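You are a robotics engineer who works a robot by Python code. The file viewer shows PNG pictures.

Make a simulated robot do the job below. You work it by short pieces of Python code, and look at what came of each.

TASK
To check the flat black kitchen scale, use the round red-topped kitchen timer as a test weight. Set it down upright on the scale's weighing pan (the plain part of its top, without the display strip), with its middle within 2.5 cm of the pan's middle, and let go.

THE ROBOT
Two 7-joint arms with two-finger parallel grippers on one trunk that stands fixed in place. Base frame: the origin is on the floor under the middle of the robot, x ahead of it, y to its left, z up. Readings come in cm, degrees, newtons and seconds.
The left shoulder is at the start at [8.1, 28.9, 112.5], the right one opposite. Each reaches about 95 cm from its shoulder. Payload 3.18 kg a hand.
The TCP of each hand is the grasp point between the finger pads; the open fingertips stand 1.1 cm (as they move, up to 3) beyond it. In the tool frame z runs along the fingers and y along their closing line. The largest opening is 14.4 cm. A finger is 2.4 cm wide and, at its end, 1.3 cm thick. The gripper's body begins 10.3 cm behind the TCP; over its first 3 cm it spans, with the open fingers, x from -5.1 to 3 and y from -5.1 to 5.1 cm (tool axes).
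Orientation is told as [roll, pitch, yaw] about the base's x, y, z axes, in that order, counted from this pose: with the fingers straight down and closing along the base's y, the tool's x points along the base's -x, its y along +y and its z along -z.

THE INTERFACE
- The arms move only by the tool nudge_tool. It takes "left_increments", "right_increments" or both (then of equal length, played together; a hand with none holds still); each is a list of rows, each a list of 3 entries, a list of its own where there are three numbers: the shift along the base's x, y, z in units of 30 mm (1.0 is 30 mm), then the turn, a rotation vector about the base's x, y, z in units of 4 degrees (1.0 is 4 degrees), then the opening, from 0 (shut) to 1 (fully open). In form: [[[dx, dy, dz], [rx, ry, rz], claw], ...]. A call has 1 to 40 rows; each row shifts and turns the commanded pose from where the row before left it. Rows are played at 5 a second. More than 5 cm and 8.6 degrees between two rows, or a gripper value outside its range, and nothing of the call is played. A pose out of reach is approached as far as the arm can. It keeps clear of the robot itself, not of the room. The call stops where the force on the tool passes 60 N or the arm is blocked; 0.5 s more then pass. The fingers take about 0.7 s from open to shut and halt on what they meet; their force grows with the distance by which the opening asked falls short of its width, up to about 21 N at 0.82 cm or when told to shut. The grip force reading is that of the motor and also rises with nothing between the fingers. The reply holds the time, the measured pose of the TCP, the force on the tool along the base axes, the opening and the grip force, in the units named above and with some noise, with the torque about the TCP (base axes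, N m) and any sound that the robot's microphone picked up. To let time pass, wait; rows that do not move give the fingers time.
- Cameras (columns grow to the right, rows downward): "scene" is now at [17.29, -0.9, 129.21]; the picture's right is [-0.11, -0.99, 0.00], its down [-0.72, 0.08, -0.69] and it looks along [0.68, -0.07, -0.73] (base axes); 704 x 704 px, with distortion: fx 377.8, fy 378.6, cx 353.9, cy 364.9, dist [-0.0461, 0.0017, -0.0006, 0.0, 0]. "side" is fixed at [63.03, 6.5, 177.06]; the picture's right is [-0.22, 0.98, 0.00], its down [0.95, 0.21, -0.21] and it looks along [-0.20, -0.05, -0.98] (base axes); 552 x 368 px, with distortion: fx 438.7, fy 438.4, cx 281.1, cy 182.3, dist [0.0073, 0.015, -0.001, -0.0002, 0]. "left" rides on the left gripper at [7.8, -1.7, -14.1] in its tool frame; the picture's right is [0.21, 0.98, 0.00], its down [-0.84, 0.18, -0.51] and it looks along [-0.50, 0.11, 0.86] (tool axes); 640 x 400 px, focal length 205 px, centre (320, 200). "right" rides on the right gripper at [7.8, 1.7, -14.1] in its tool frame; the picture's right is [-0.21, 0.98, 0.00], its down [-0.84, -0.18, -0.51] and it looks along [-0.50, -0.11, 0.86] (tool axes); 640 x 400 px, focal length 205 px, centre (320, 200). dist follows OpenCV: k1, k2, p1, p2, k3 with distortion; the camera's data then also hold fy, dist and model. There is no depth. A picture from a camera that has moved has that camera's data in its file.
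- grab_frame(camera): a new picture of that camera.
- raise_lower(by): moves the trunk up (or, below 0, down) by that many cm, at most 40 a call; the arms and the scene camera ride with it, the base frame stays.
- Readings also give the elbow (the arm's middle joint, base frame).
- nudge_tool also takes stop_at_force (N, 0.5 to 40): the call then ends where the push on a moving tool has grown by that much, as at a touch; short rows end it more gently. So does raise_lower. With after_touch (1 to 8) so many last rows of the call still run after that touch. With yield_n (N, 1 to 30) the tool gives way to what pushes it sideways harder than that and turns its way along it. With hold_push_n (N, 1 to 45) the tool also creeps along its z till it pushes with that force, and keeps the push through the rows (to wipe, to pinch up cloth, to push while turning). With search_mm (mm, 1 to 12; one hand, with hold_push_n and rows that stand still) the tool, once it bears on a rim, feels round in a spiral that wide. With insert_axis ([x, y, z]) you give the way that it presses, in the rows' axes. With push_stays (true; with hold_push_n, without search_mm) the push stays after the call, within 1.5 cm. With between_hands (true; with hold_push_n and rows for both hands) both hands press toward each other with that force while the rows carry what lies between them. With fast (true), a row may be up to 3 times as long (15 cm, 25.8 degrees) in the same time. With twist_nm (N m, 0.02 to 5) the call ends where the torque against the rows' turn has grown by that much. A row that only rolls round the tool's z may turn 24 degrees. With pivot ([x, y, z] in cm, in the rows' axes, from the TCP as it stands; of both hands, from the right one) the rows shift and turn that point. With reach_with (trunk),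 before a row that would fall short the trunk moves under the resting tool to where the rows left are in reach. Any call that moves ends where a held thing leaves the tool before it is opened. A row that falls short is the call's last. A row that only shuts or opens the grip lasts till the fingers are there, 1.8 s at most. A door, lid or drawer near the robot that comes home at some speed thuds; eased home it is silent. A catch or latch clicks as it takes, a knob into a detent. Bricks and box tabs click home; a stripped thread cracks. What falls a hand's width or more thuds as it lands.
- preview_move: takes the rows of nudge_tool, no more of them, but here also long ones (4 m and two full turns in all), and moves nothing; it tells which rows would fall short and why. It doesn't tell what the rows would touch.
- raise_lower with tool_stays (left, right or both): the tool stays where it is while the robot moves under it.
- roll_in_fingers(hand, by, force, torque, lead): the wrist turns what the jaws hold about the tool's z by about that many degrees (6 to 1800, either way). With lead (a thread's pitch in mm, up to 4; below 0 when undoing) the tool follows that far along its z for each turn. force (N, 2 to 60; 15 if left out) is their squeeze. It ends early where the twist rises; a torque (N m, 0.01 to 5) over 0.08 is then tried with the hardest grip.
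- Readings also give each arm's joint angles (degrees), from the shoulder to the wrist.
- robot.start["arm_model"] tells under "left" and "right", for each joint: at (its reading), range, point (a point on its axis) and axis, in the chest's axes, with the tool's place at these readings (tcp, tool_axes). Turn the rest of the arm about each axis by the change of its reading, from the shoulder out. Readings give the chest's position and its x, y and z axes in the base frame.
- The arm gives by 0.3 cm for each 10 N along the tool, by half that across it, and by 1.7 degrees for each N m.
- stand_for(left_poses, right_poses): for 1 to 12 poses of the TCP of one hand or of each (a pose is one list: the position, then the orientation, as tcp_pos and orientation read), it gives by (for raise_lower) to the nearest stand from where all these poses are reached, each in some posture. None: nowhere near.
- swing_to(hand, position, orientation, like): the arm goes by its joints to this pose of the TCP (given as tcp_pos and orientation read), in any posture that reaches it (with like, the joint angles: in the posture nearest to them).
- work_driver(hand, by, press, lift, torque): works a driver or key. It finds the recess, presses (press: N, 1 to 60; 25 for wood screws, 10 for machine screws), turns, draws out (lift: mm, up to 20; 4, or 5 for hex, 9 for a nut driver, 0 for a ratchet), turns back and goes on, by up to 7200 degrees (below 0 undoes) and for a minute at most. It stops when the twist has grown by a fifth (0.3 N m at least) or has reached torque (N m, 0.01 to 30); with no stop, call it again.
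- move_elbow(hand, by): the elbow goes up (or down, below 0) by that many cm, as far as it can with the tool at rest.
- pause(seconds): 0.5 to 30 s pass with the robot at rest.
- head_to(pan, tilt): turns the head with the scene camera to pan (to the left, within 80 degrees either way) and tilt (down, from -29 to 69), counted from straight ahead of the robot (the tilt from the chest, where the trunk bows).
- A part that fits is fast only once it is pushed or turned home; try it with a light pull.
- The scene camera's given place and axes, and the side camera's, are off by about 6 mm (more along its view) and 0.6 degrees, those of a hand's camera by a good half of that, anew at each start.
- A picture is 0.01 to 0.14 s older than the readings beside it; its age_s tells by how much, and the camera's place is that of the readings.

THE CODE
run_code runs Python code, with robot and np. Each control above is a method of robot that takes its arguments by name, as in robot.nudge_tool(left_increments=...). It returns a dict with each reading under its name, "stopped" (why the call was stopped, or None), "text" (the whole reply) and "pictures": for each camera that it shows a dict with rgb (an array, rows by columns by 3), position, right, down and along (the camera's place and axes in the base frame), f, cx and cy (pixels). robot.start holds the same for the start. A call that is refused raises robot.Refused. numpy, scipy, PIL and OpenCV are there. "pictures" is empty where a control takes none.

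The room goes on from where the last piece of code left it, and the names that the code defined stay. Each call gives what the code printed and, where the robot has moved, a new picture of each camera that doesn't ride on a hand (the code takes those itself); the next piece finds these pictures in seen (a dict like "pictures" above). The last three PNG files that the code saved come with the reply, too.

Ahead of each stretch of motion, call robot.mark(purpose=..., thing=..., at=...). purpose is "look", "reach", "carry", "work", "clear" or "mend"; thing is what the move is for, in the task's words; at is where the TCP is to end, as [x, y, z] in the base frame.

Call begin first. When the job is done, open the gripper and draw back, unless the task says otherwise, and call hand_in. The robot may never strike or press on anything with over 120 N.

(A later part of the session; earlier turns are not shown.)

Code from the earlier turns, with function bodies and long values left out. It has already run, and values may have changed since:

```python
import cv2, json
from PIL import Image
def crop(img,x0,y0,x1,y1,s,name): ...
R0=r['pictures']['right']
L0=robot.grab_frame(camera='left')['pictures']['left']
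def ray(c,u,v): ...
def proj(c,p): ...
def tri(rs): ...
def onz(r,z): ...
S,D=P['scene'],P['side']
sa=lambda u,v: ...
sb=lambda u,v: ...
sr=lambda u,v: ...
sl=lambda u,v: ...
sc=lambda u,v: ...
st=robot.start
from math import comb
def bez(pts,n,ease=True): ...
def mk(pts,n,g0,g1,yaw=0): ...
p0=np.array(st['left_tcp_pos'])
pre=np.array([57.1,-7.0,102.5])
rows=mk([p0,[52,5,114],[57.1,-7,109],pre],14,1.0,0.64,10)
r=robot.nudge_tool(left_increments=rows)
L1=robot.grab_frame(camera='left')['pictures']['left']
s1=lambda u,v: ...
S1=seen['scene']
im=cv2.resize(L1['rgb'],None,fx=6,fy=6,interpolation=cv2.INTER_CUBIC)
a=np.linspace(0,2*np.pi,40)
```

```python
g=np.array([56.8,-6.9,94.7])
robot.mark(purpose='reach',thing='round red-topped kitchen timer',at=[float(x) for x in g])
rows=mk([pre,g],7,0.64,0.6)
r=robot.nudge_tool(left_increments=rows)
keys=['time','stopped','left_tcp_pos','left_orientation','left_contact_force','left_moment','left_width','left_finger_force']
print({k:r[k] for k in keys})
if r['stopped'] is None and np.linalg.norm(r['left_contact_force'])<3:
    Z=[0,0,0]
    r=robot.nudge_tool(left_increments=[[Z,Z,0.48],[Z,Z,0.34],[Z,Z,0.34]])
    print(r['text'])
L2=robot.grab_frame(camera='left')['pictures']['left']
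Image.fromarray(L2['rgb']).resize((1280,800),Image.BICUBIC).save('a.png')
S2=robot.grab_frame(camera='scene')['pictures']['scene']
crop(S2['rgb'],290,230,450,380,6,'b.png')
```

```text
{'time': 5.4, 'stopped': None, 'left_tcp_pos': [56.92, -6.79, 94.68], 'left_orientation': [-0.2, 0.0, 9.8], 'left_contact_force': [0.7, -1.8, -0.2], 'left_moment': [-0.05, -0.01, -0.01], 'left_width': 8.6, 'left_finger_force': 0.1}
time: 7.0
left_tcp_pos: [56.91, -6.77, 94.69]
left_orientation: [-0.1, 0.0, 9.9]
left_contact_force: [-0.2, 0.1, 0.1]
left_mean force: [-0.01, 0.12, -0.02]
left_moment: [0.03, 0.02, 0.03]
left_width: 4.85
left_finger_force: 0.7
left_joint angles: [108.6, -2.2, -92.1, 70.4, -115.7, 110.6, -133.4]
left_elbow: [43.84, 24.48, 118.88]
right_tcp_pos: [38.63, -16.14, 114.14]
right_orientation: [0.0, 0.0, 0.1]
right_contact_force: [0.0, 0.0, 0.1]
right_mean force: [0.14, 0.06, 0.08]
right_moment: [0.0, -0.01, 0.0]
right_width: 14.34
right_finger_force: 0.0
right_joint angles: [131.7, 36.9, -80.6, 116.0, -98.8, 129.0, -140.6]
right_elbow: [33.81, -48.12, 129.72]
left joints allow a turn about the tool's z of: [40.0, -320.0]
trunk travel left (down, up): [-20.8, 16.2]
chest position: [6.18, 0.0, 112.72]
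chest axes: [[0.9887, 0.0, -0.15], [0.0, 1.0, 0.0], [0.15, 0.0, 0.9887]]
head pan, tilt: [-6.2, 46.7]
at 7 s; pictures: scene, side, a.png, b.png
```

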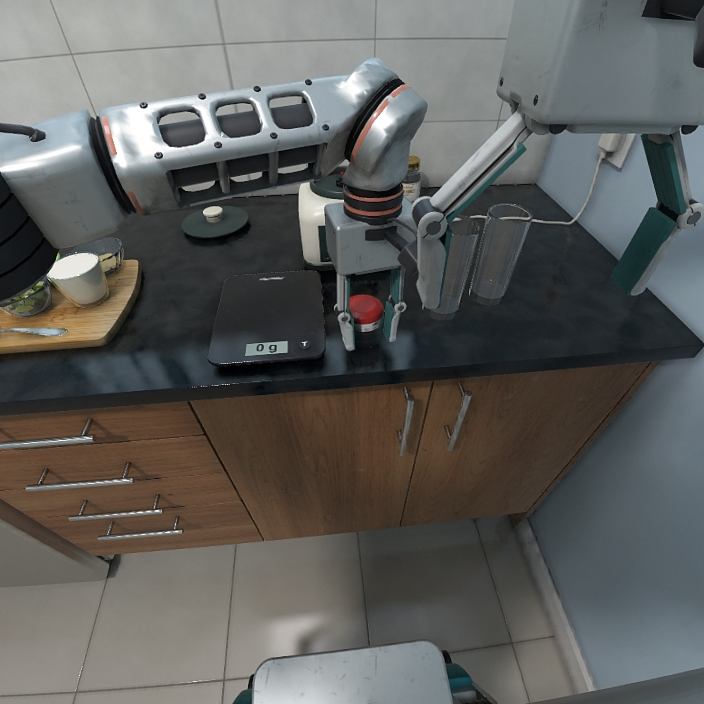

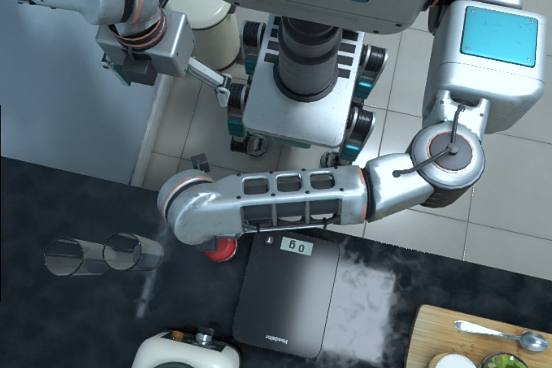

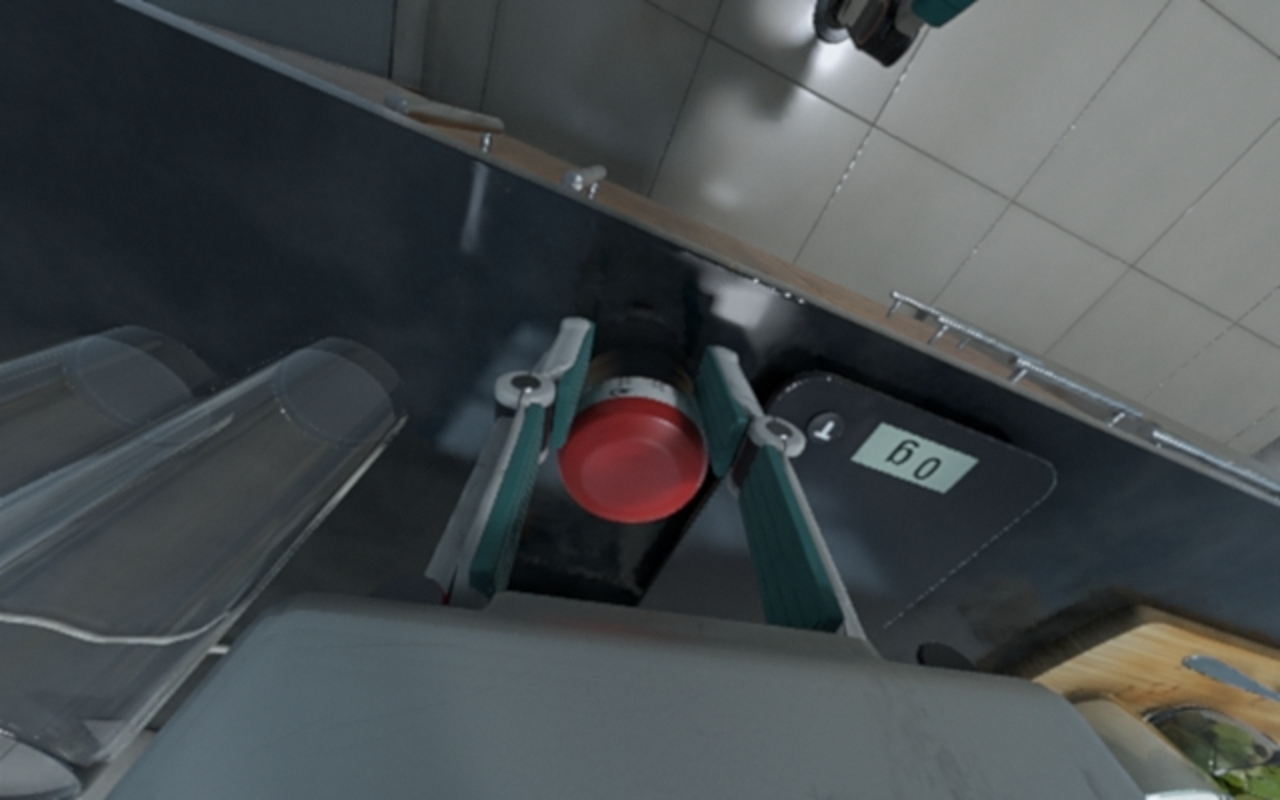

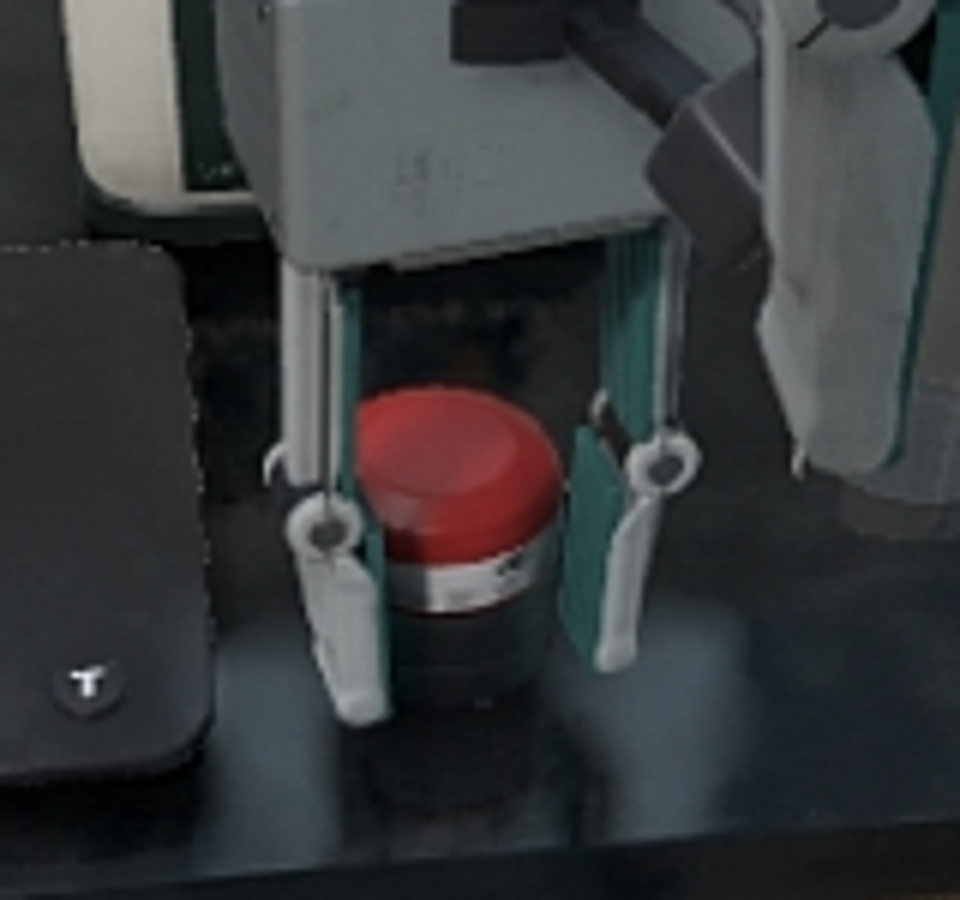

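```python
from scipy.optimize import least_squares
def redmask(c,box):
    im=c['rgb'].astype(float);x0,y0,x1,y1=box
    sub=cv2.resize(im[y0:y1,x0:x1],None,fx=6,fy=6,interpolation=cv2.INTER_CUBIC)
    m=((sub[...,0]-sub[...,1:].max(-1))>30).astype(np.uint8)
    cs,_=cv2.findContours(m,cv2.RETR_EXTERNAL,cv2.CHAIN_APPROX_NONE)
    k=max(cs,key=len)[:,0].astype(float)
    return (k+.5)/6-.5+[x0,y0]
def fitc(c,k,z):
    pts=np.array([(lambda o,d:o+d*(z-o[2])/d[2])(*ray(c,u,v))[:2] for u,v in k[::6]])
    f=least_squares(lambda p:np.linalg.norm(pts-p[:2],axis=1)-p[2],[*pts.mean(0),3],loss='soft_l1',f_scale=.05)
    return f.x.round(2),np.std(f.fun).round(3)
k1=redmask(L1,(280,110,370,200));k2=redmask(L2,(265,180,370,275))
for z in (95,95.5,96): print(z,fitc(L1,k1,z),fitc(L2,k2,z))
s2=lambda u,v: ray(L2,(u+.5)/2-.5,(v+.5)/2-.5)
sS=lambda c,u,v: ray(c,290+(u+.5)/6-.5,230+(v+.5)/6-.5)
print('scene top before',onz(sS(S1,477,522),96.2),'after',onz(sS(S2,440,444),96.2))
print('tri now',tri([sS(S2,440,444),s2(633,473)]))
print('S1',S1['position'],'S2',S2['position'])
print('tips', tri([s2(709,348),sS(S2,388,716)]),tri([s2(595,323),sS(S2,596,668)]))
for n,m,mm in [('nearL',(901,380),(979,460)),('nearR',(824,350),(882,422)),('farL',(879,411),(945,494)),('farR',(804,382),(851,459))]:
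    print(n,tri([s1(*m),s2(*mm)]),onz(s2(*mm),92))
crop(L2['rgb'],235,145,415,285,7,'a.png')
crop(seen['side']['rgb'],170,195,290,295,8,'b.png')
g2=(255*(S2['rgb']/255.)**0.55).astype(np.uint8)
crop(g2,325,275,415,365,11,'c.png')
```

```text
95 (array([56.65, -6.62,  3.18]), np.float64(0.029)) (array([60.34, -5.92,  3.29]), np.float64(0.177))
95.5 (array([56.49, -6.7 ,  3.1 ]), np.float64(0.028)) (array([59.95, -6.06,  3.17]), np.float64(0.171))
96 (array([56.33, -6.78,  3.03]), np.float64(0.027)) (array([59.56, -6.2 ,  3.06]), np.float64(0.164))
scene top before [57.13 -7.3  96.2 ] after [60.01 -6.79 96.2 ]
tri now (array([58.64, -6.55, 97.34]), [0.08, 0.08])
S1 [ 17.18  -0.89 129.37] S2 [ 17.27  -0.89 129.24]
tips (array([54.66, -4.82, 92.77]), [0.18, 0.18]) (array([55.3 , -9.72, 93.14]), [0.22, 0.22])
nearL (array([54.97, 10.25, 93.01]), [0.08, 0.08]) [55.4 11.5 92. ]
nearR (array([55.01,  4.44, 92.94]), [0.02, 0.02]) [55.36  5.28 92.  ]
farL (array([57.54, 10.77, 92.66]), [0.07, 0.07]) [57.93 11.57 92.  ]
farR (array([57.51,  4.74, 92.62]), [0.03, 0.03]) [57.84  5.28 92.  ]
at 7 s; pictures: a.png, b.png, c.png
```

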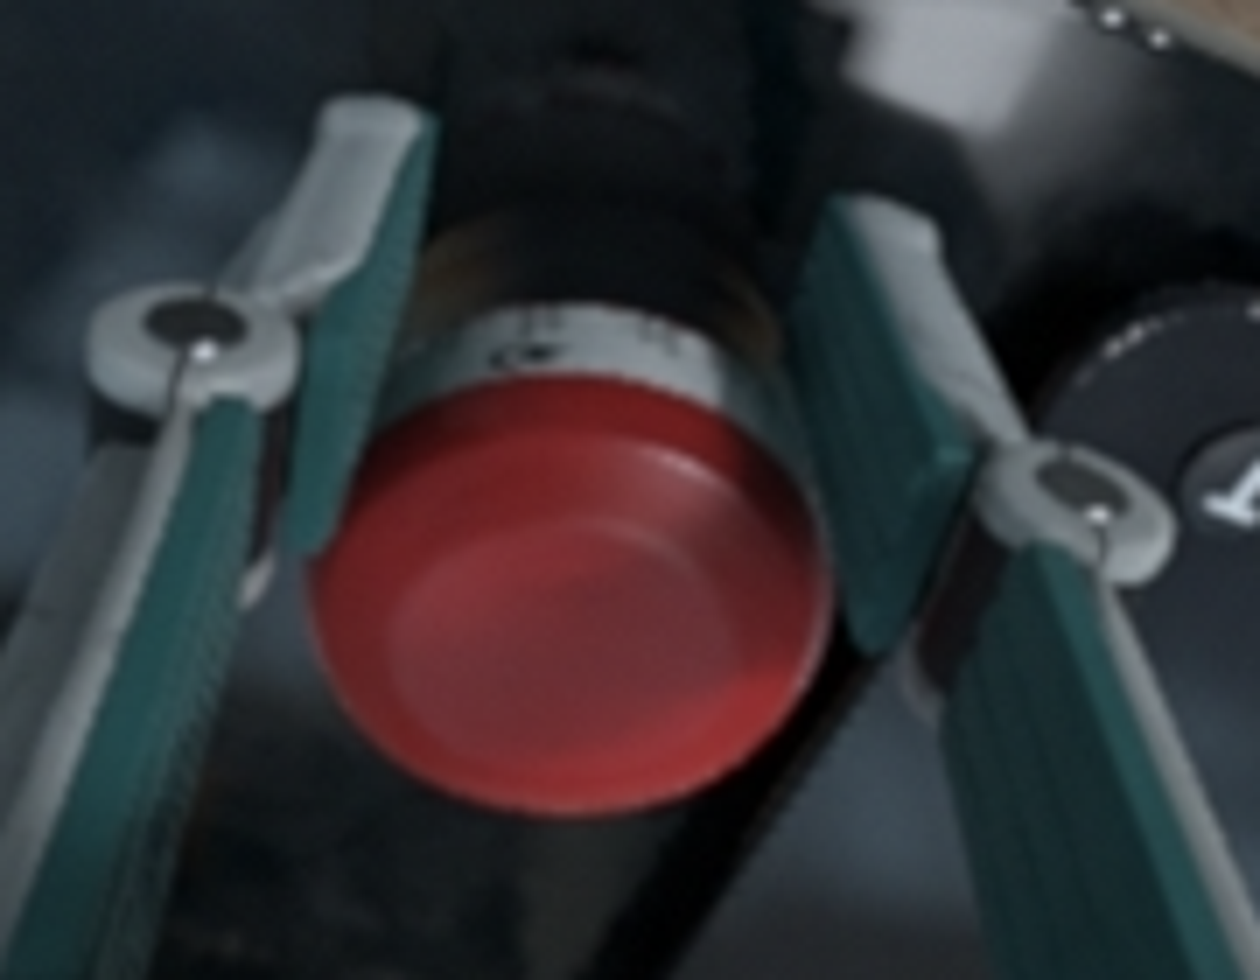

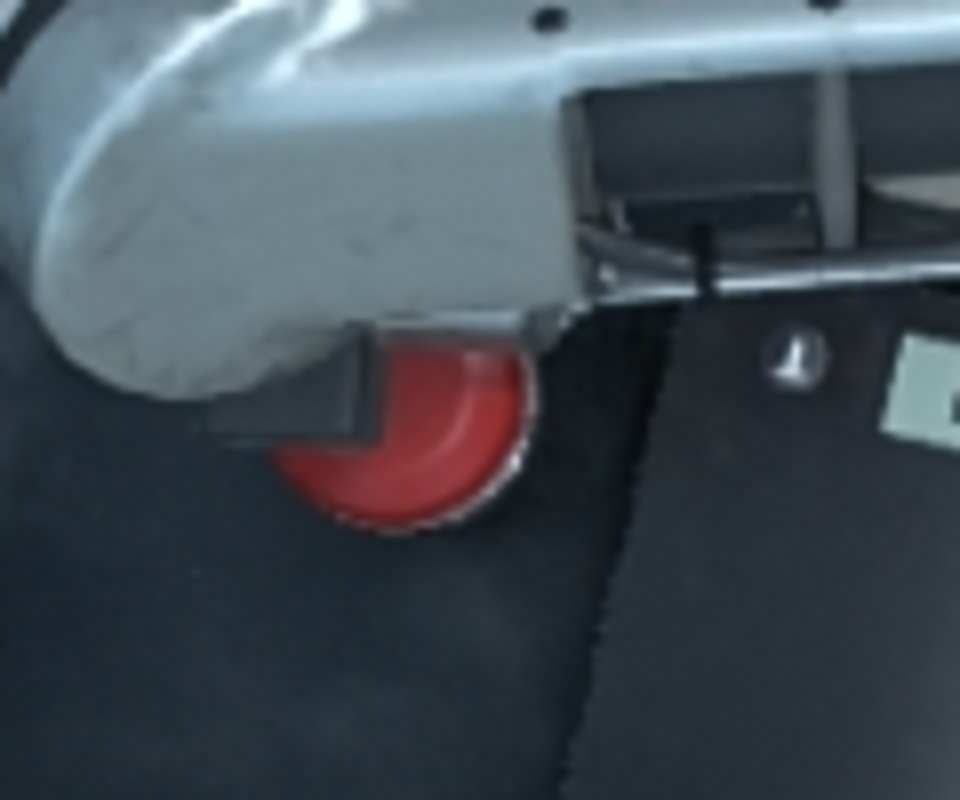

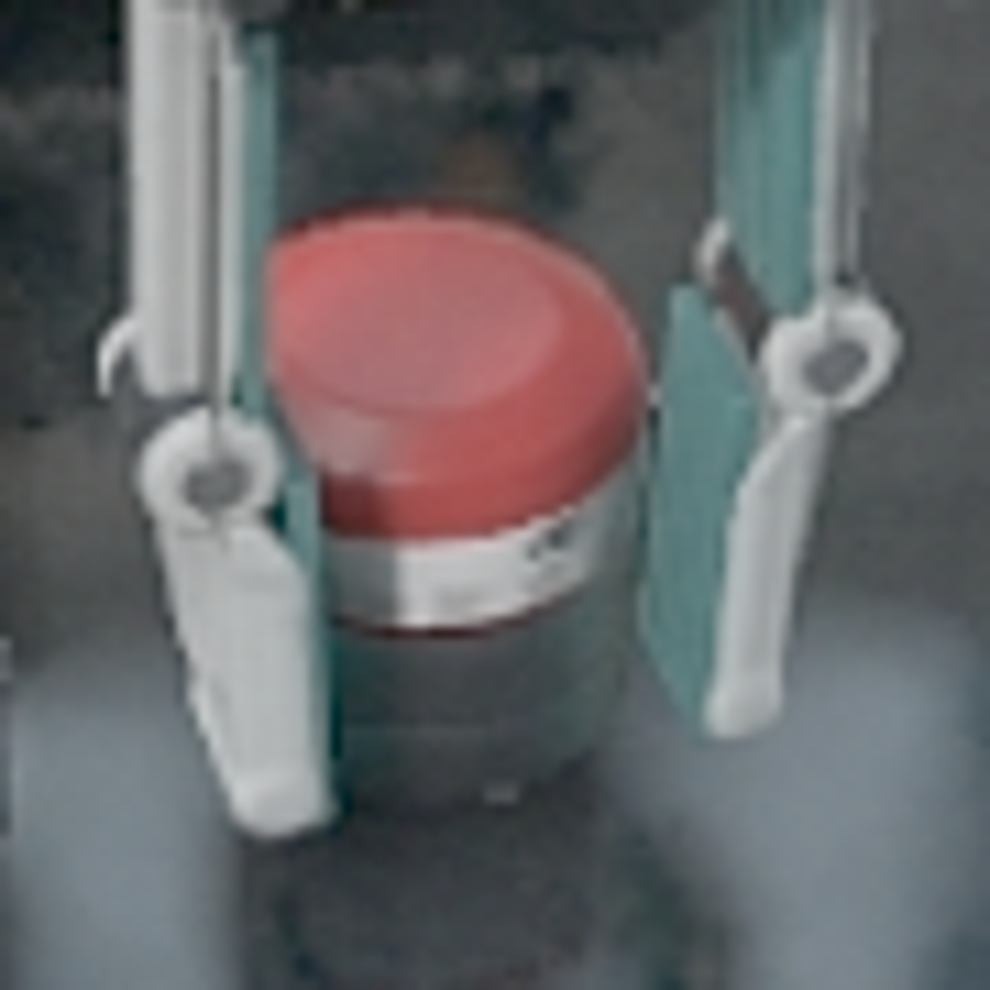

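```python
from scipy.spatial.transform import Rotation as Rot
D2=seen['side']; r2=r
def cp(x0,y0,s): return lambda u,v:(x0+(u+.5)/s-.5,y0+(v+.5)/s-.5)
A=cp(195,255,6);B=cp(190,195,6);H=cp(0,0,2);Lb=cp(220,165,8);Sb=cp(290,230,6);La=cp(235,145,7);Db=cp(170,195,8);Sc=cp(325,275,11);Ra=cp(345,175,10)
L1c=lambda u,v:((u+1400+.5)/6-.5,(v+650+.5)/6-.5)
cams={'S':(S,0),'S1':(S1,0),'S2':(S2,0),'D':(D,1),'D2':(D2,1),'L0':(L0,2),'L1':(L1,2),'L2':(L2,2),'R0':(R0,3)}
obs={
'nL':[('S',A(300,606)),('D',B(741,290)),('L0',Lb(560,243)),('L1',H(901,380)),('L2',H(979,460))],
'nR':[('S',A(556,586)),('D',B(557,250)),('L0',Lb(339,203)),('L1',L1c(1075,400)),('L2',H(882,422))],
'fL':[('S',A(310,535)),('D',B(724,366)),('L0',Lb(549,323)),('L1',H(879,411)),('L2',H(945,494))],
'fR':[('S',A(557,515)),('D',B(541,323)),('L0',Lb(332,285)),('L1',L1c(1014,495)),('L2',H(851,459))],
'T':[('S',A(657,532)),('D',B(477,270)),('L0',Lb(248,235)),('L1',L1c(950,415)),('L2',H(825,429)),('S1',Sb(88,685)),('S2',Sb(87,682))],
'logo':[('S',A(462,141)),('D',B(520,866)),('L0',Lb(398,701)),('L1',H(729,546))],
'old':[('S',A(1045,370)),('S1',Sb(477,522)),('D',B(180,197)),('R0',Ra(395,488)),('L1',L1c(550,330))],
'new':[('S2',Sc(420,318)),('L2',La(565,637))],
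'kL':[('S2',Sc(212,484)),('L2',La(1082,490))],
'kR':[('S2',Sc(836,364)),('L2',La(196,320))],
'tL':[('S2',Sc(340,822)),('L2',La(828,203))],
'tR':[('S2',Sc(700,738)),('L2',La(440,120))],
}
names=list(obs)
def adj(c,e):
    M=np.stack([c['right'],c['down'],c['along']],1); M2=M@Rot.from_rotvec(np.radians(e[3:])).as_matrix()
    d=dict(c); d['position']=c['position']+M@e[:3]; d['right'],d['down'],d['along']=M2.T; return d
X0=np.array([tri([ray(cams[c][0],*uv) for c,uv in obs[n]])[0] for n in names])
tcp2=np.array(r2['left_tcp_pos']);Rz=Rot.from_euler('z',9.9,degrees=True).as_matrix()
sig=np.array([[.4,.4,.6,.4,.4,.4]]*2+[[.22,.22,.3,.25,.25,.25]]*2)
def res(x,usepad=True):
    E=x[:24].reshape(4,6);X=dict(zip(names,x[24:].reshape(-1,3)));o=[(E/sig).ravel()]
    cc={k:adj(c,E[i]) for k,(c,i) in cams.items()}
    for n in names:
        for c,uv in obs[n]: o.append((proj(cc[c],X[n])[0]-uv)/0.6)
    t={n:Rz.T@(X[n]-tcp2) for n in names}
    o.append([(X['old'][2]-X['new'][2])/.03,(t['kL'][1]+t['kR'][1])/.15,(t['tL'][1]+t['tR'][1])/.15,(t['kL'][2]-t['kR'][2])/.1,(t['tL'][2]-t['tR'][2])/.1,(t['tL'][1]-t['tR'][1]-4.87)/.1])
    if usepad:o.append([(t['tL'][0]+1.2)/.15,(t['tR'][0]+1.2)/.15])
    return np.concatenate(o)
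for up in (False,True):
    f=least_squares(res,np.r_[np.zeros(24),X0.ravel()],args=(up,))
    E=f.x[:24].reshape(4,6);X=dict(zip(names,f.x[24:].reshape(-1,3)))
    print(up,'cost',f.cost);print(E.round(2))
    for n in names: print(n,X[n].round(2),(Rz.T@(X[n]-tcp2)).round(2))
cc={k:adj(c,E[i]) for k,(c,i) in cams.items()}
zt=X['tR'][2]
print('far tip corner R',(Rz.T@(onz(ray(cc['S2'],*Sc(643,630)),zt)-tcp2)).round(2))
zz=X['old'][2]-1.1
print('side old',fitc(cc['D'],redmask(D,(195,200,250,255)),zz))
pts=np.array([Db(*p) for p in [(272,455),(300,490),(345,520),(395,530),(440,520),(490,480),(518,430),(525,390),(520,355)]])
print('side new',fitc(cc['D2'],np.repeat(pts,6,0),zz))
```

```text
False cost 19.90914129714175
[[-0.1  -0.02 -0.24 -0.   -0.44  0.36]
 [-0.07 -0.2  -0.12  0.24 -0.12 -0.02]
 [ 0.02  0.04  0.26 -0.5  -0.26 -0.26]
 [ 0.3  -0.07 -0.16  0.06  0.29 -0.05]]
nL [55.43 10.81 92.34] [ 1.56 17.57 -2.35]
nR [55.43  4.8  92.36] [ 0.53 11.65 -2.33]
fL [57.88 10.83 92.43] [ 3.98 17.17 -2.26]
fR [57.84  4.81 92.42] [ 2.91 11.25 -2.27]
T [56.71  2.42 92.58] [ 1.38  9.09 -2.11]
logo [74.03  7.87 92.44] [19.38 11.48 -2.25]
old [56.73 -6.79 96.57] [-0.18  0.01  1.88]
new [59.52 -6.3  96.57] [2.65 0.02 1.88]
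kL [54.82 -3.15 98.18] [-1.43  3.92  3.49]
kR [ 56.16 -10.88  98.17] [-1.45 -3.92  3.48]
tL [55.22 -4.62 92.19] [-1.3   2.41 -2.5 ]
tR [56.04 -9.44 92.22] [-1.32 -2.48 -2.47]
True cost 20.024108803043767
[[-0.12 -0.03 -0.18  0.01 -0.45  0.37]
 [-0.07 -0.18 -0.12  0.2  -0.12 -0.03]
 [-0.    0.09  0.33 -0.5  -0.24 -0.26]
 [ 0.3  -0.06 -0.17  0.04  0.29 -0.05]]
nL [55.5  10.82 92.31] [ 1.64 17.57 -2.38]
nR [55.5   4.82 92.33] [ 0.61 11.66 -2.36]
fL [57.95 10.85 92.4 ] [ 4.05 17.18 -2.29]
fR [57.91  4.83 92.39] [ 2.98 11.25 -2.3 ]
T [56.78  2.44 92.55] [ 1.45  9.1  -2.14]
logo [74.1   7.89 92.41] [19.46 11.49 -2.28]
old [56.8  -6.77 96.54] [-0.11  0.02  1.85]
new [59.6  -6.28 96.54] [2.73 0.02 1.85]
kL [54.9  -3.14 98.14] [-1.36  3.93  3.45]
kR [ 56.23 -10.87  98.13] [-1.37 -3.92  3.44]
tL [55.3  -4.6  92.14] [-1.21  2.41 -2.55]
tR [56.12 -9.42 92.17] [-1.23 -2.48 -2.52]
far tip corner R [ 0.99 -2.55 -2.52]
side old (array([56.73, -6.83,  3.02]), np.float64(0.02))
side new (array([59.77, -6.32,  3.05]), np.float64(0.03))
at 7 s; pictures: none, as the robot has not moved
```

```python
robot.mark(purpose='mend',thing='round red-topped kitchen timer',at=[59.75,-6.28,94.85])
d=np.array([59.75,-6.28,94.85])-tcp2
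rows=[[Z,Z,0.52]]+mk([np.zeros(3),d],5,0.52,0.52)
r=robot.nudge_tool(left_increments=rows); print({k:r[k] for k in keys})
L3=robot.grab_frame(camera='left')['pictures']['left']
S3=robot.grab_frame(camera='scene')['pictures']['scene']
fc=fitc(adj(L3,E[2]),redmask(L3,(265,140,380,275)),96.0); print(fc, 'earlier',fitc(cc['L2'],k2,96.0))
off=Rz.T@(np.r_[fc[0][:2],0]-np.r_[r['left_tcp_pos'][:2],0]); print('offset',off)
if r['stopped'] is None and np.linalg.norm(off)<0.6:
    r=robot.nudge_tool(left_increments=[[Z,Z,0.455],[Z,Z,0.395],[Z,Z,0.395]]); print({k:r[k] for k in keys})
L4=robot.grab_frame(camera='left')['pictures']['left']
S4=robot.grab_frame(camera='scene')['pictures']['scene']
Image.fromarray(np.hstack([L3['rgb'][130:285,235:415],L4['rgb'][130:285,235:415]])).resize((1440,620),Image.BICUBIC).save('a.png')
Image.fromarray(np.hstack([S3['rgb'][260:370,315:425],S4['rgb'][260:370,315:425]])).resize((1540,770),Image.BICUBIC).save('b.png')
```

```text
{'time': 9.2, 'stopped': None, 'left_tcp_pos': [59.71, -6.47, 94.94], 'left_orientation': [-0.2, 0.0, 9.8], 'left_contact_force': [-0.3, 0.2, 0.5], 'left_moment': [-0.03, 0.0, 0.0], 'left_width': 7.47, 'left_finger_force': 0.1}
(array([59.71, -6.27,  3.01]), np.float64(0.09)) earlier (array([59.81, -6.17,  3.03]), np.float64(0.169))
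offset [0.03438582 0.19702187 0.        ]
{'time': 10.3, 'stopped': None, 'left_tcp_pos': [59.71, -6.49, 94.94], 'left_orientation': [-0.1, 0.0, 9.8], 'left_contact_force': [0.4, 0.4, 1.0], 'left_moment': [-0.05, 0.01, -0.02], 'left_width': 6.18, 'left_finger_force': 10.6}
at 10 s; pictures: scene, side, a.png, b.png
```

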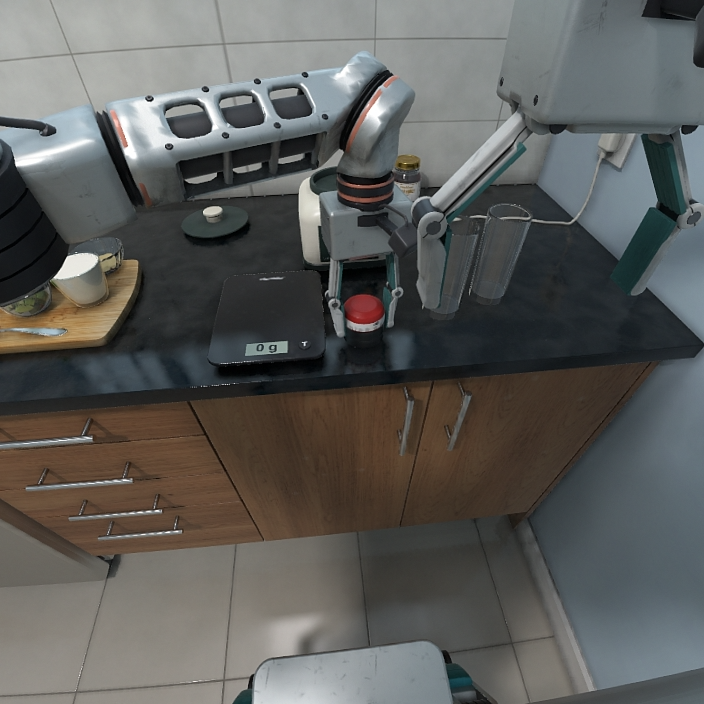

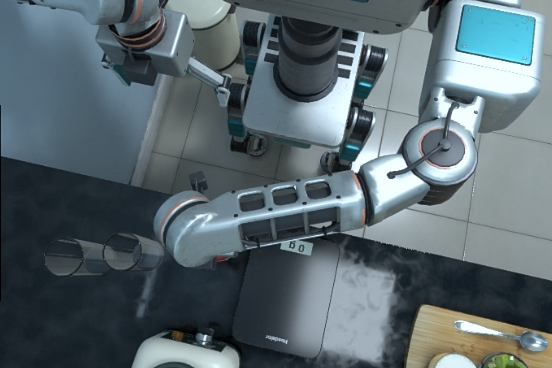

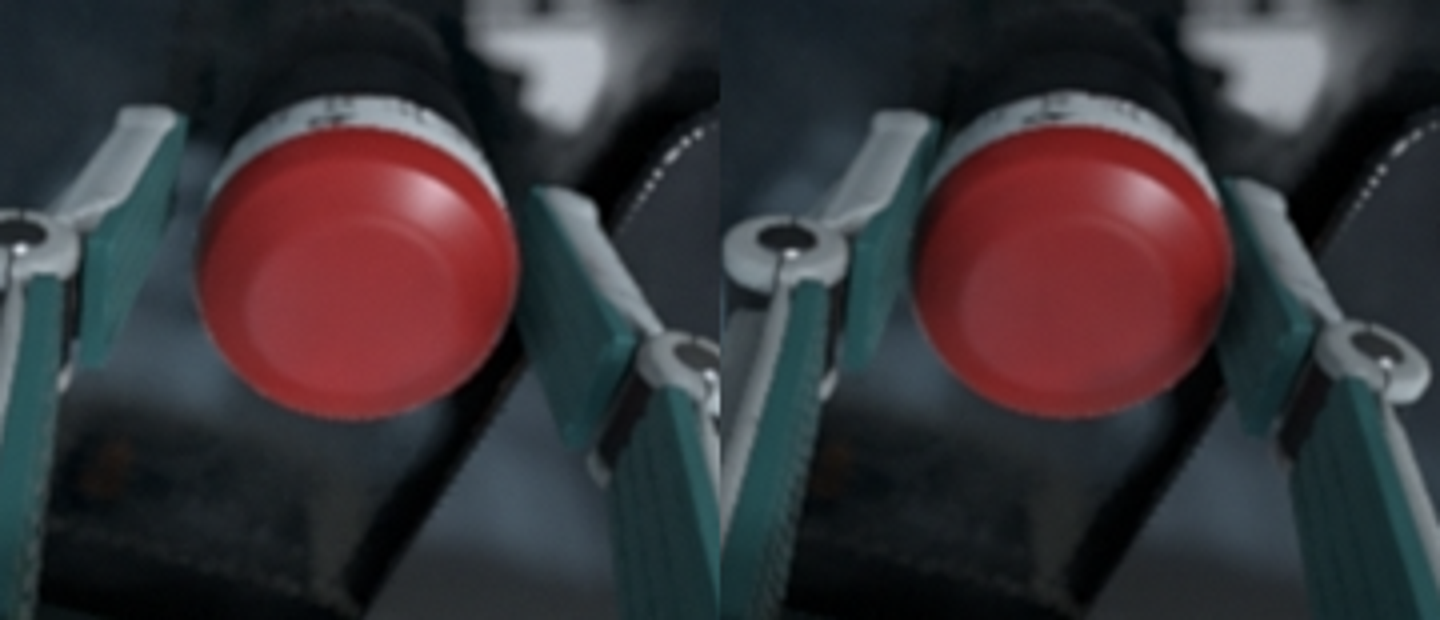

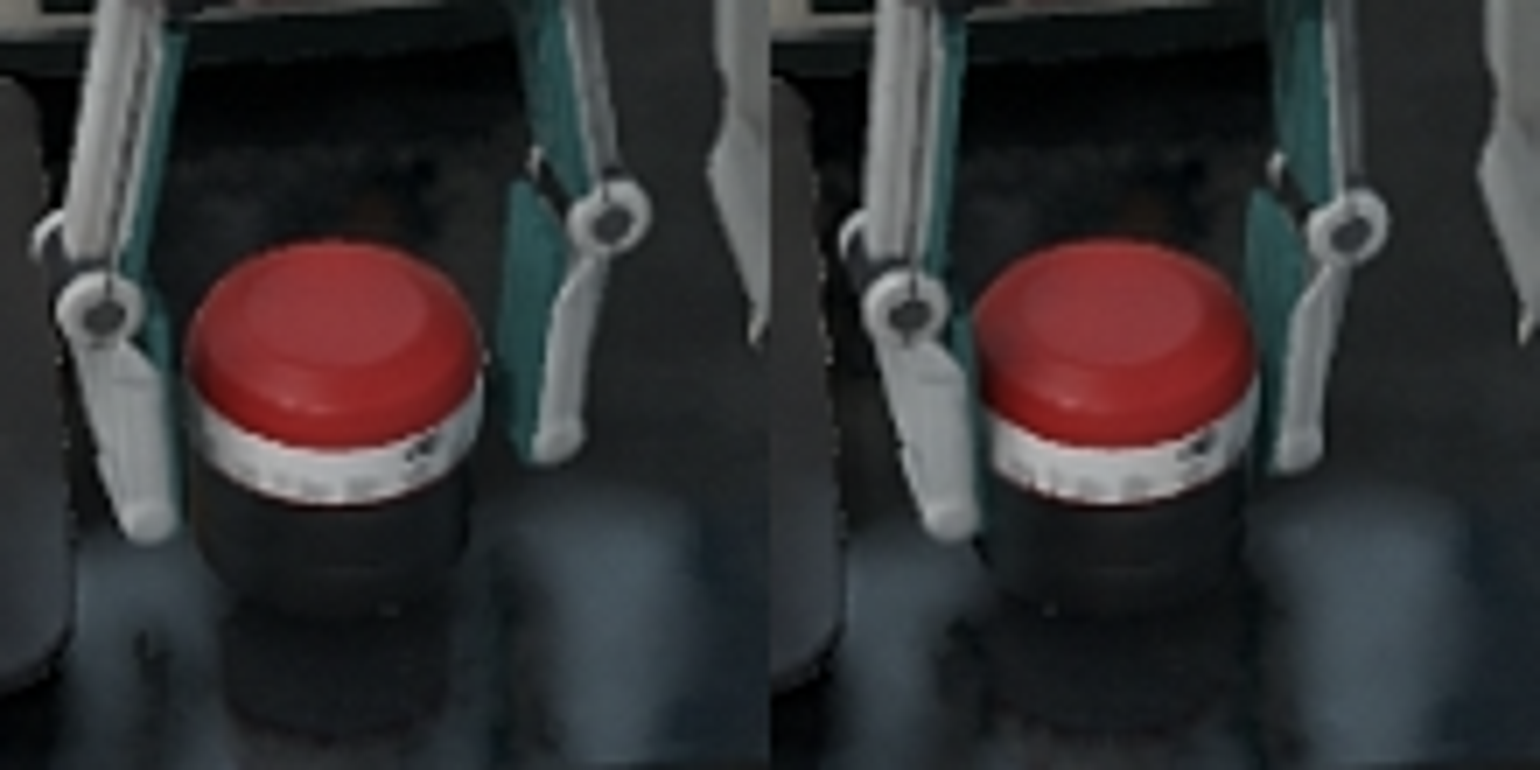

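```python
zs=92.35
e={n:onz(ray(cc['D'],*B(*p)),zs) for n,p in [('near',(650,228)),('far',(500,935)),('right',(322,520)),('left',(848,620))]}; print(e)
p=np.array(r['left_tcp_pos']); over=np.array([67.6,7.85,98.2])
rows=mk([p,[p[0],p[1],102.5],[67.6,7.85,101.5],over],15,0.395,0.395)
pv=robot.preview_move(left_increments=rows)['text']; print(pv)
if 'every row' in pv:
    robot.mark(purpose='carry',thing="round red-topped kitchen timer",at=[67.6,7.85,96.8])
    r=robot.nudge_tool(left_increments=rows); print({k:r[k] for k in keys})
L5=robot.grab_frame(camera='left')['pictures']['left']
S5=robot.grab_frame(camera='scene')['pictures']['scene']
Image.fromarray(L5['rgb']).resize((1280,800),Image.BICUBIC).save('a.png')
crop(S5['rgb'],195,220,365,385,6,'b.png')
```

```text
{'near': array([54.18,  7.59, 92.35]), 'far': array([76.2 ,  7.7 , 92.35]), 'right': array([65.41, -0.52, 92.35]), 'left': array([64.76, 16.21, 92.35])}
every row is in reach
{'time': 13.7, 'stopped': None, 'left_tcp_pos': [67.61, 7.78, 98.27], 'left_orientation': [0.2, -0.1, 9.9], 'left_contact_force': [-0.2, -0.6, -1.7], 'left_moment': [0.01, 0.0, 0.01], 'left_width': 6.18, 'left_finger_force': 10.3}
at 14 s; pictures: scene, side, a.png, b.png
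```

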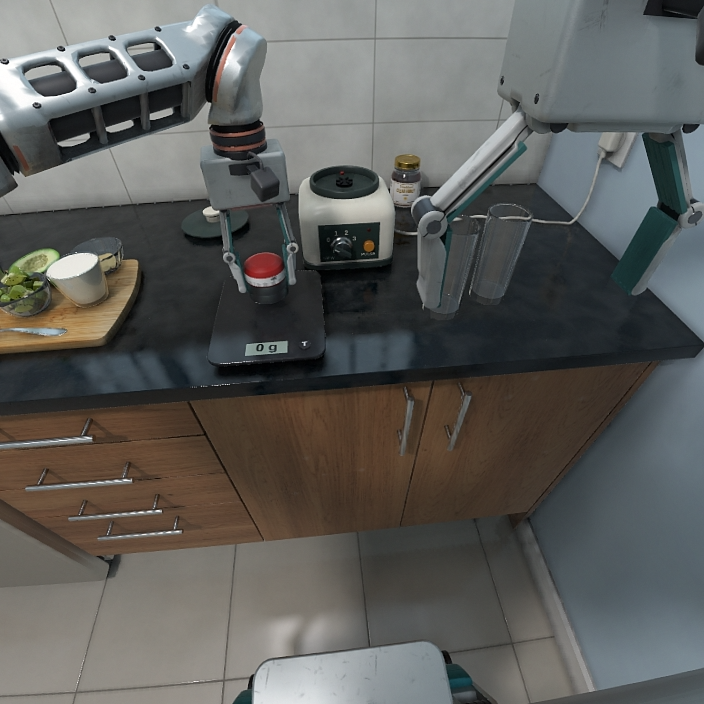

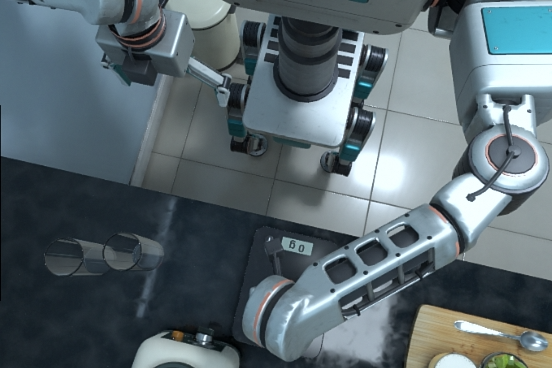

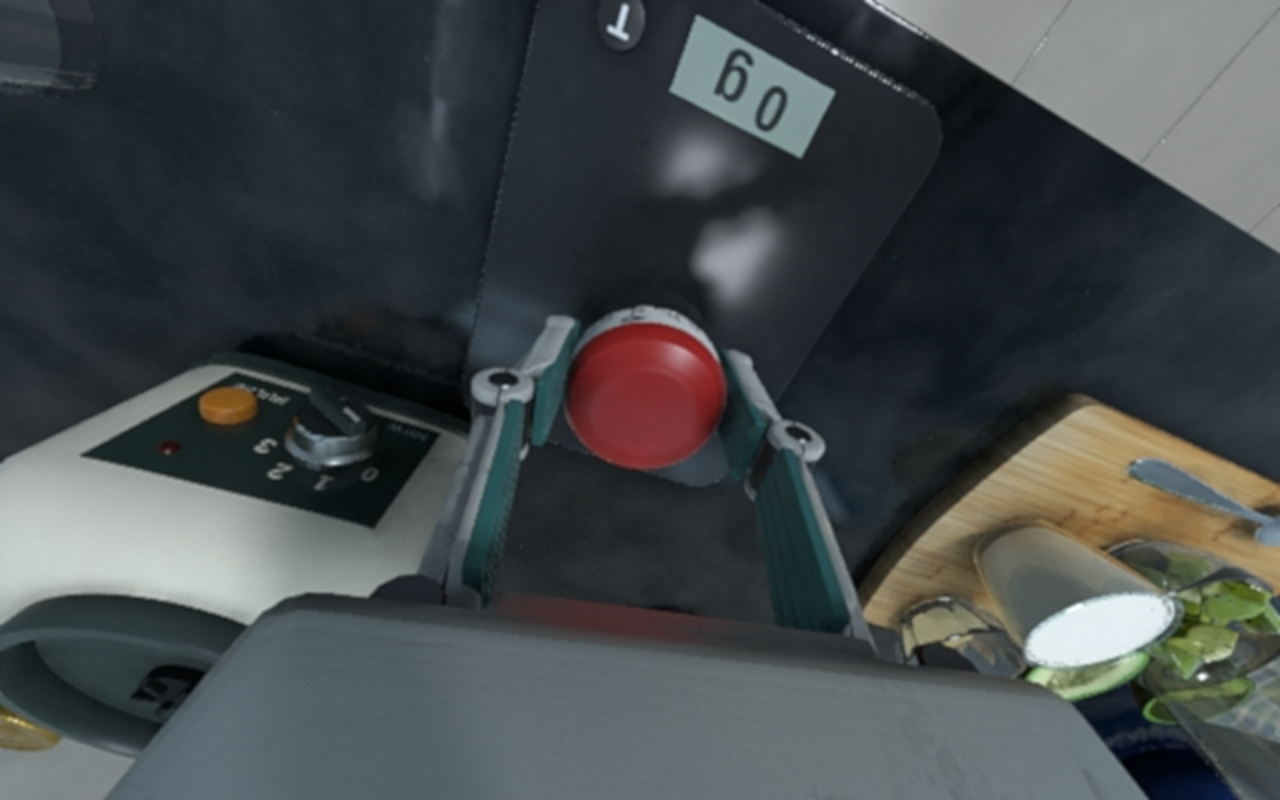

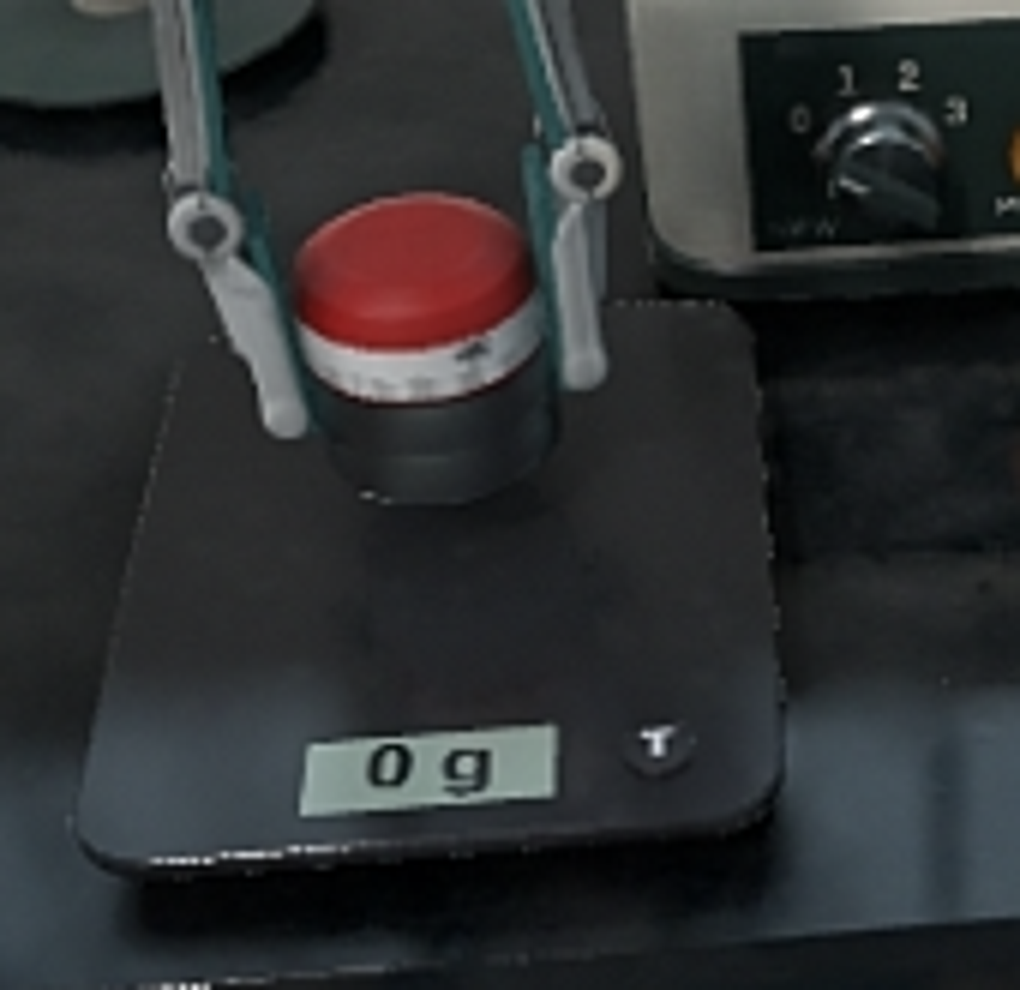

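```python
rows=[[[0,0,-0.3/3],Z,0.395]]*3+[[[0,0,-0.18/3],Z,0.395]]*10
r=robot.nudge_tool(left_increments=rows,stop_at_force=2.5); print({k:r[k] for k in keys})
L6=robot.grab_frame(camera='left')['pictures']['left']
S6=robot.grab_frame(camera='scene')['pictures']['scene']
Image.fromarray(L6['rgb']).resize((1280,800),Image.BICUBIC).save('a.png')
crop(S6['rgb'],195,220,365,385,6,'b.png')
```

```text
{'time': 16.1, 'stopped': "stopped in row 9 (left hand): the force on the tool changed by as much as was asked; the commanded pose now lies on the row's line, as far along as the tool got", 'left_tcp_pos': [67.6, 7.86, 96.72], 'left_orientation': [0.2, 0.0, 9.9], 'left_contact_force': [-0.3, 0.4, -1.7], 'left_moment': [0.01, -0.02, -0.01], 'left_width': 6.18, 'left_finger_force': 9.8}
at 16 s; pictures: scene, side, a.png, b.png
```

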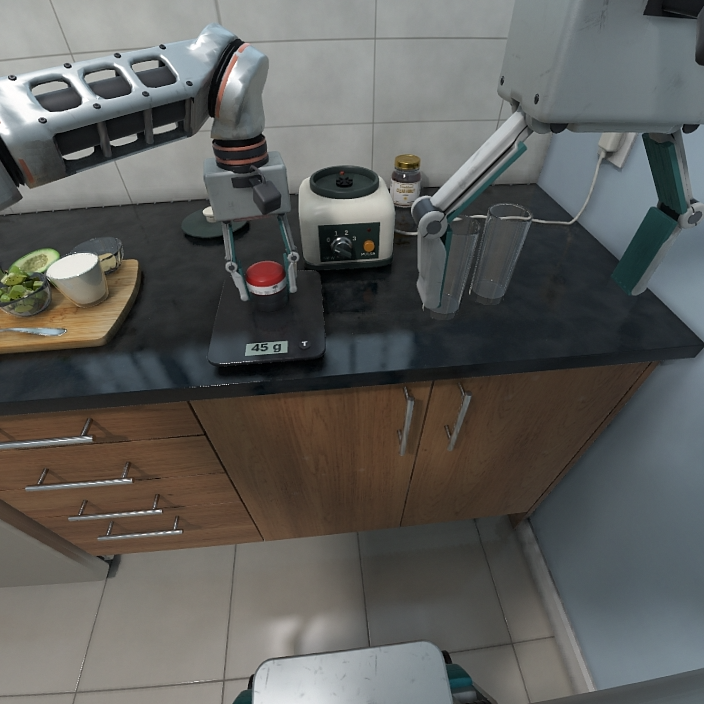

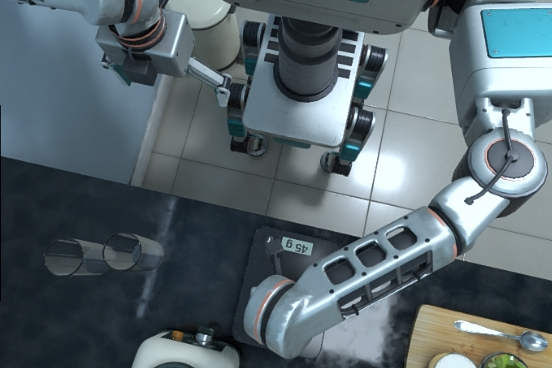

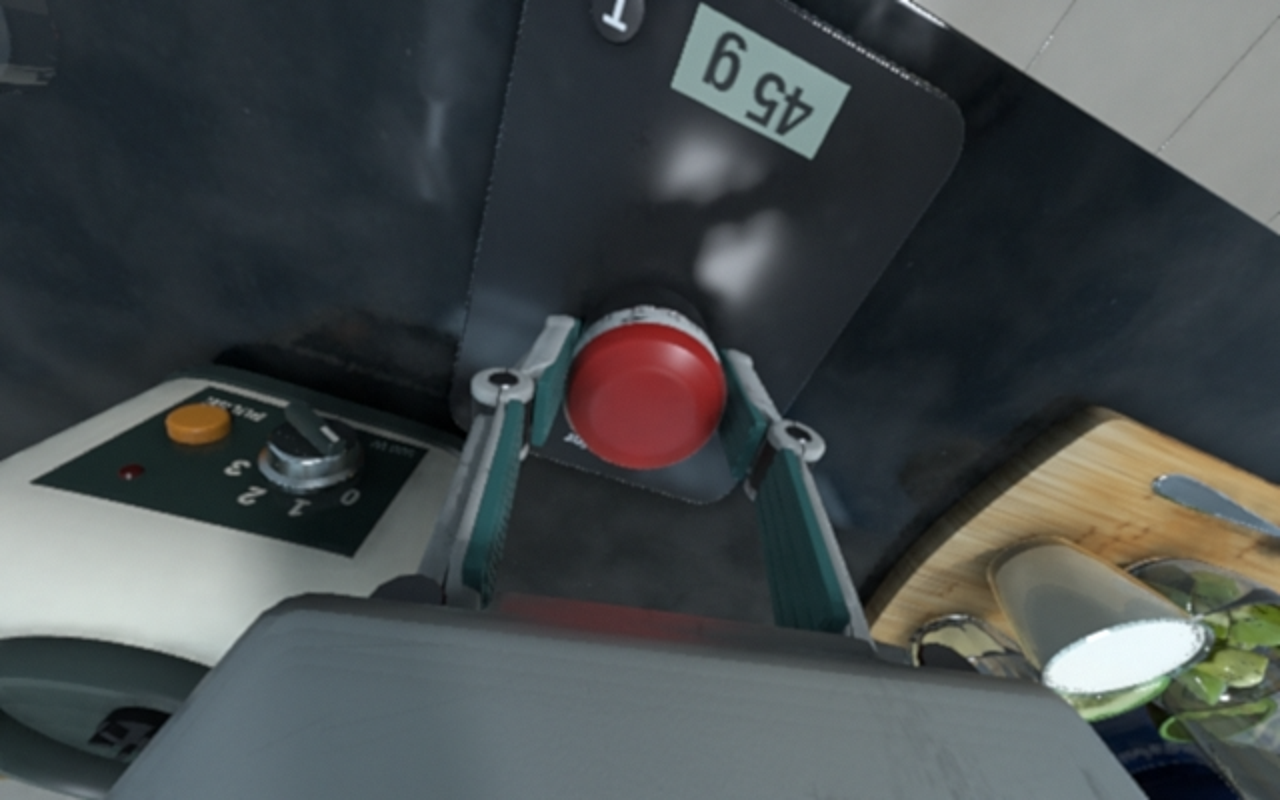

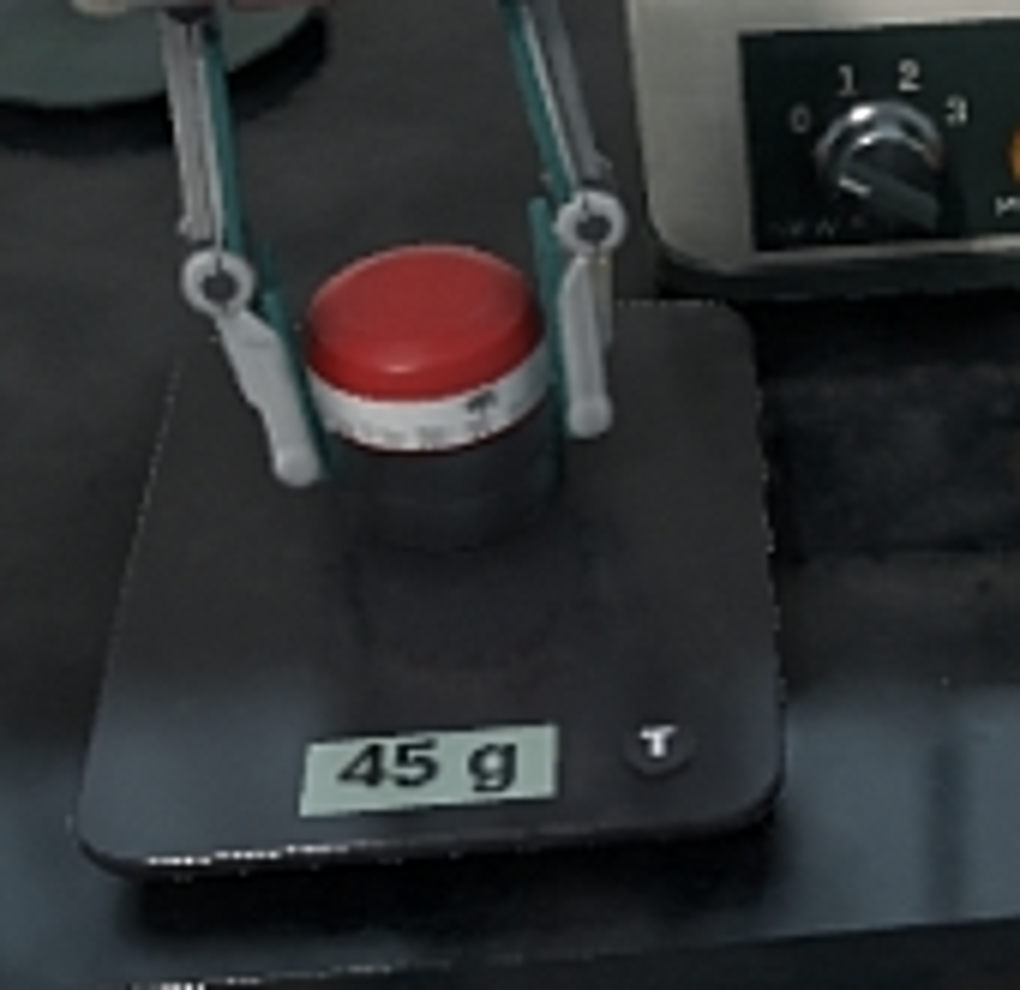

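```python
p=np.array(r['left_tcp_pos']); end=[56,13,111]
rows=[[Z,Z,0.47],[Z,Z,0.58],[Z,Z,0.66]]+mk([p,[p[0],p[1],105],[p[0]-1,p[1],108],end],11,0.66,0.8)
pv=robot.preview_move(left_increments=rows)['text']; print(pv)
if 'every row' in pv:
    robot.mark(purpose='clear',thing="round red-topped kitchen timer",at=end)
    r=robot.nudge_tool(left_increments=rows); print(r['text'])
L7=robot.grab_frame(camera='left')['pictures']['left']
S7=robot.grab_frame(camera='scene')['pictures']['scene']
D7=robot.grab_frame(camera='side')['pictures']['side']
Image.fromarray(L7['rgb']).resize((1280,800),Image.BICUBIC).save('a.png')
crop(S7['rgb'],195,220,365,385,6,'b.png')
crop(D7['rgb'],190,195,360,368,6,'c.png')
print(fitc(adj(D7,E[1]),redmask(D7,(245,265,330,345)),97.3))
```

```text
every row is in reach
time: 20.0
left_tcp_pos: [56.01, 12.87, 111.1]
left_orientation: [0.1, 0.0, 10.0]
left_contact_force: [-0.2, 0.6, 0.6]
left_moment: [-0.02, -0.01, -0.03]
left_width: 11.47
left_finger_force: 0.0
left_joint angles: [127.0, 24.1, -93.0, 85.3, -108.7, 125.2, -151.1]
left_elbow: [38.84, 40.77, 128.63]
right_tcp_pos: [38.64, -16.14, 114.13]
right_orientation: [0.0, 0.0, 0.1]
right_contact_force: [0.7, 0.7, -0.6]
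right_moment: [0.01, -0.02, 0.01]
right_width: 14.34
right_finger_force: 0.0
right_joint angles: [131.8, 36.9, -80.5, 116.0, -98.8, 129.1, -140.6]
right_elbow: [33.81, -48.12, 129.72]
left joints allow a turn about the tool's z of: [20.0, -340.0]
trunk travel left (down, up): [-20.7, 16.2]
chest position: [6.08, 0.04, 112.77]
chest axes: [[0.9885, 0.0, -0.1514], [0.0, 1.0, 0.0], [0.1514, 0.0, 0.9885]]
head pan, tilt: [-6.2, 46.7]
(array([67.58,  7.74,  3.03]), np.float64(0.024))
at 20 s; pictures: scene, side, a.png, b.png, c.png
```

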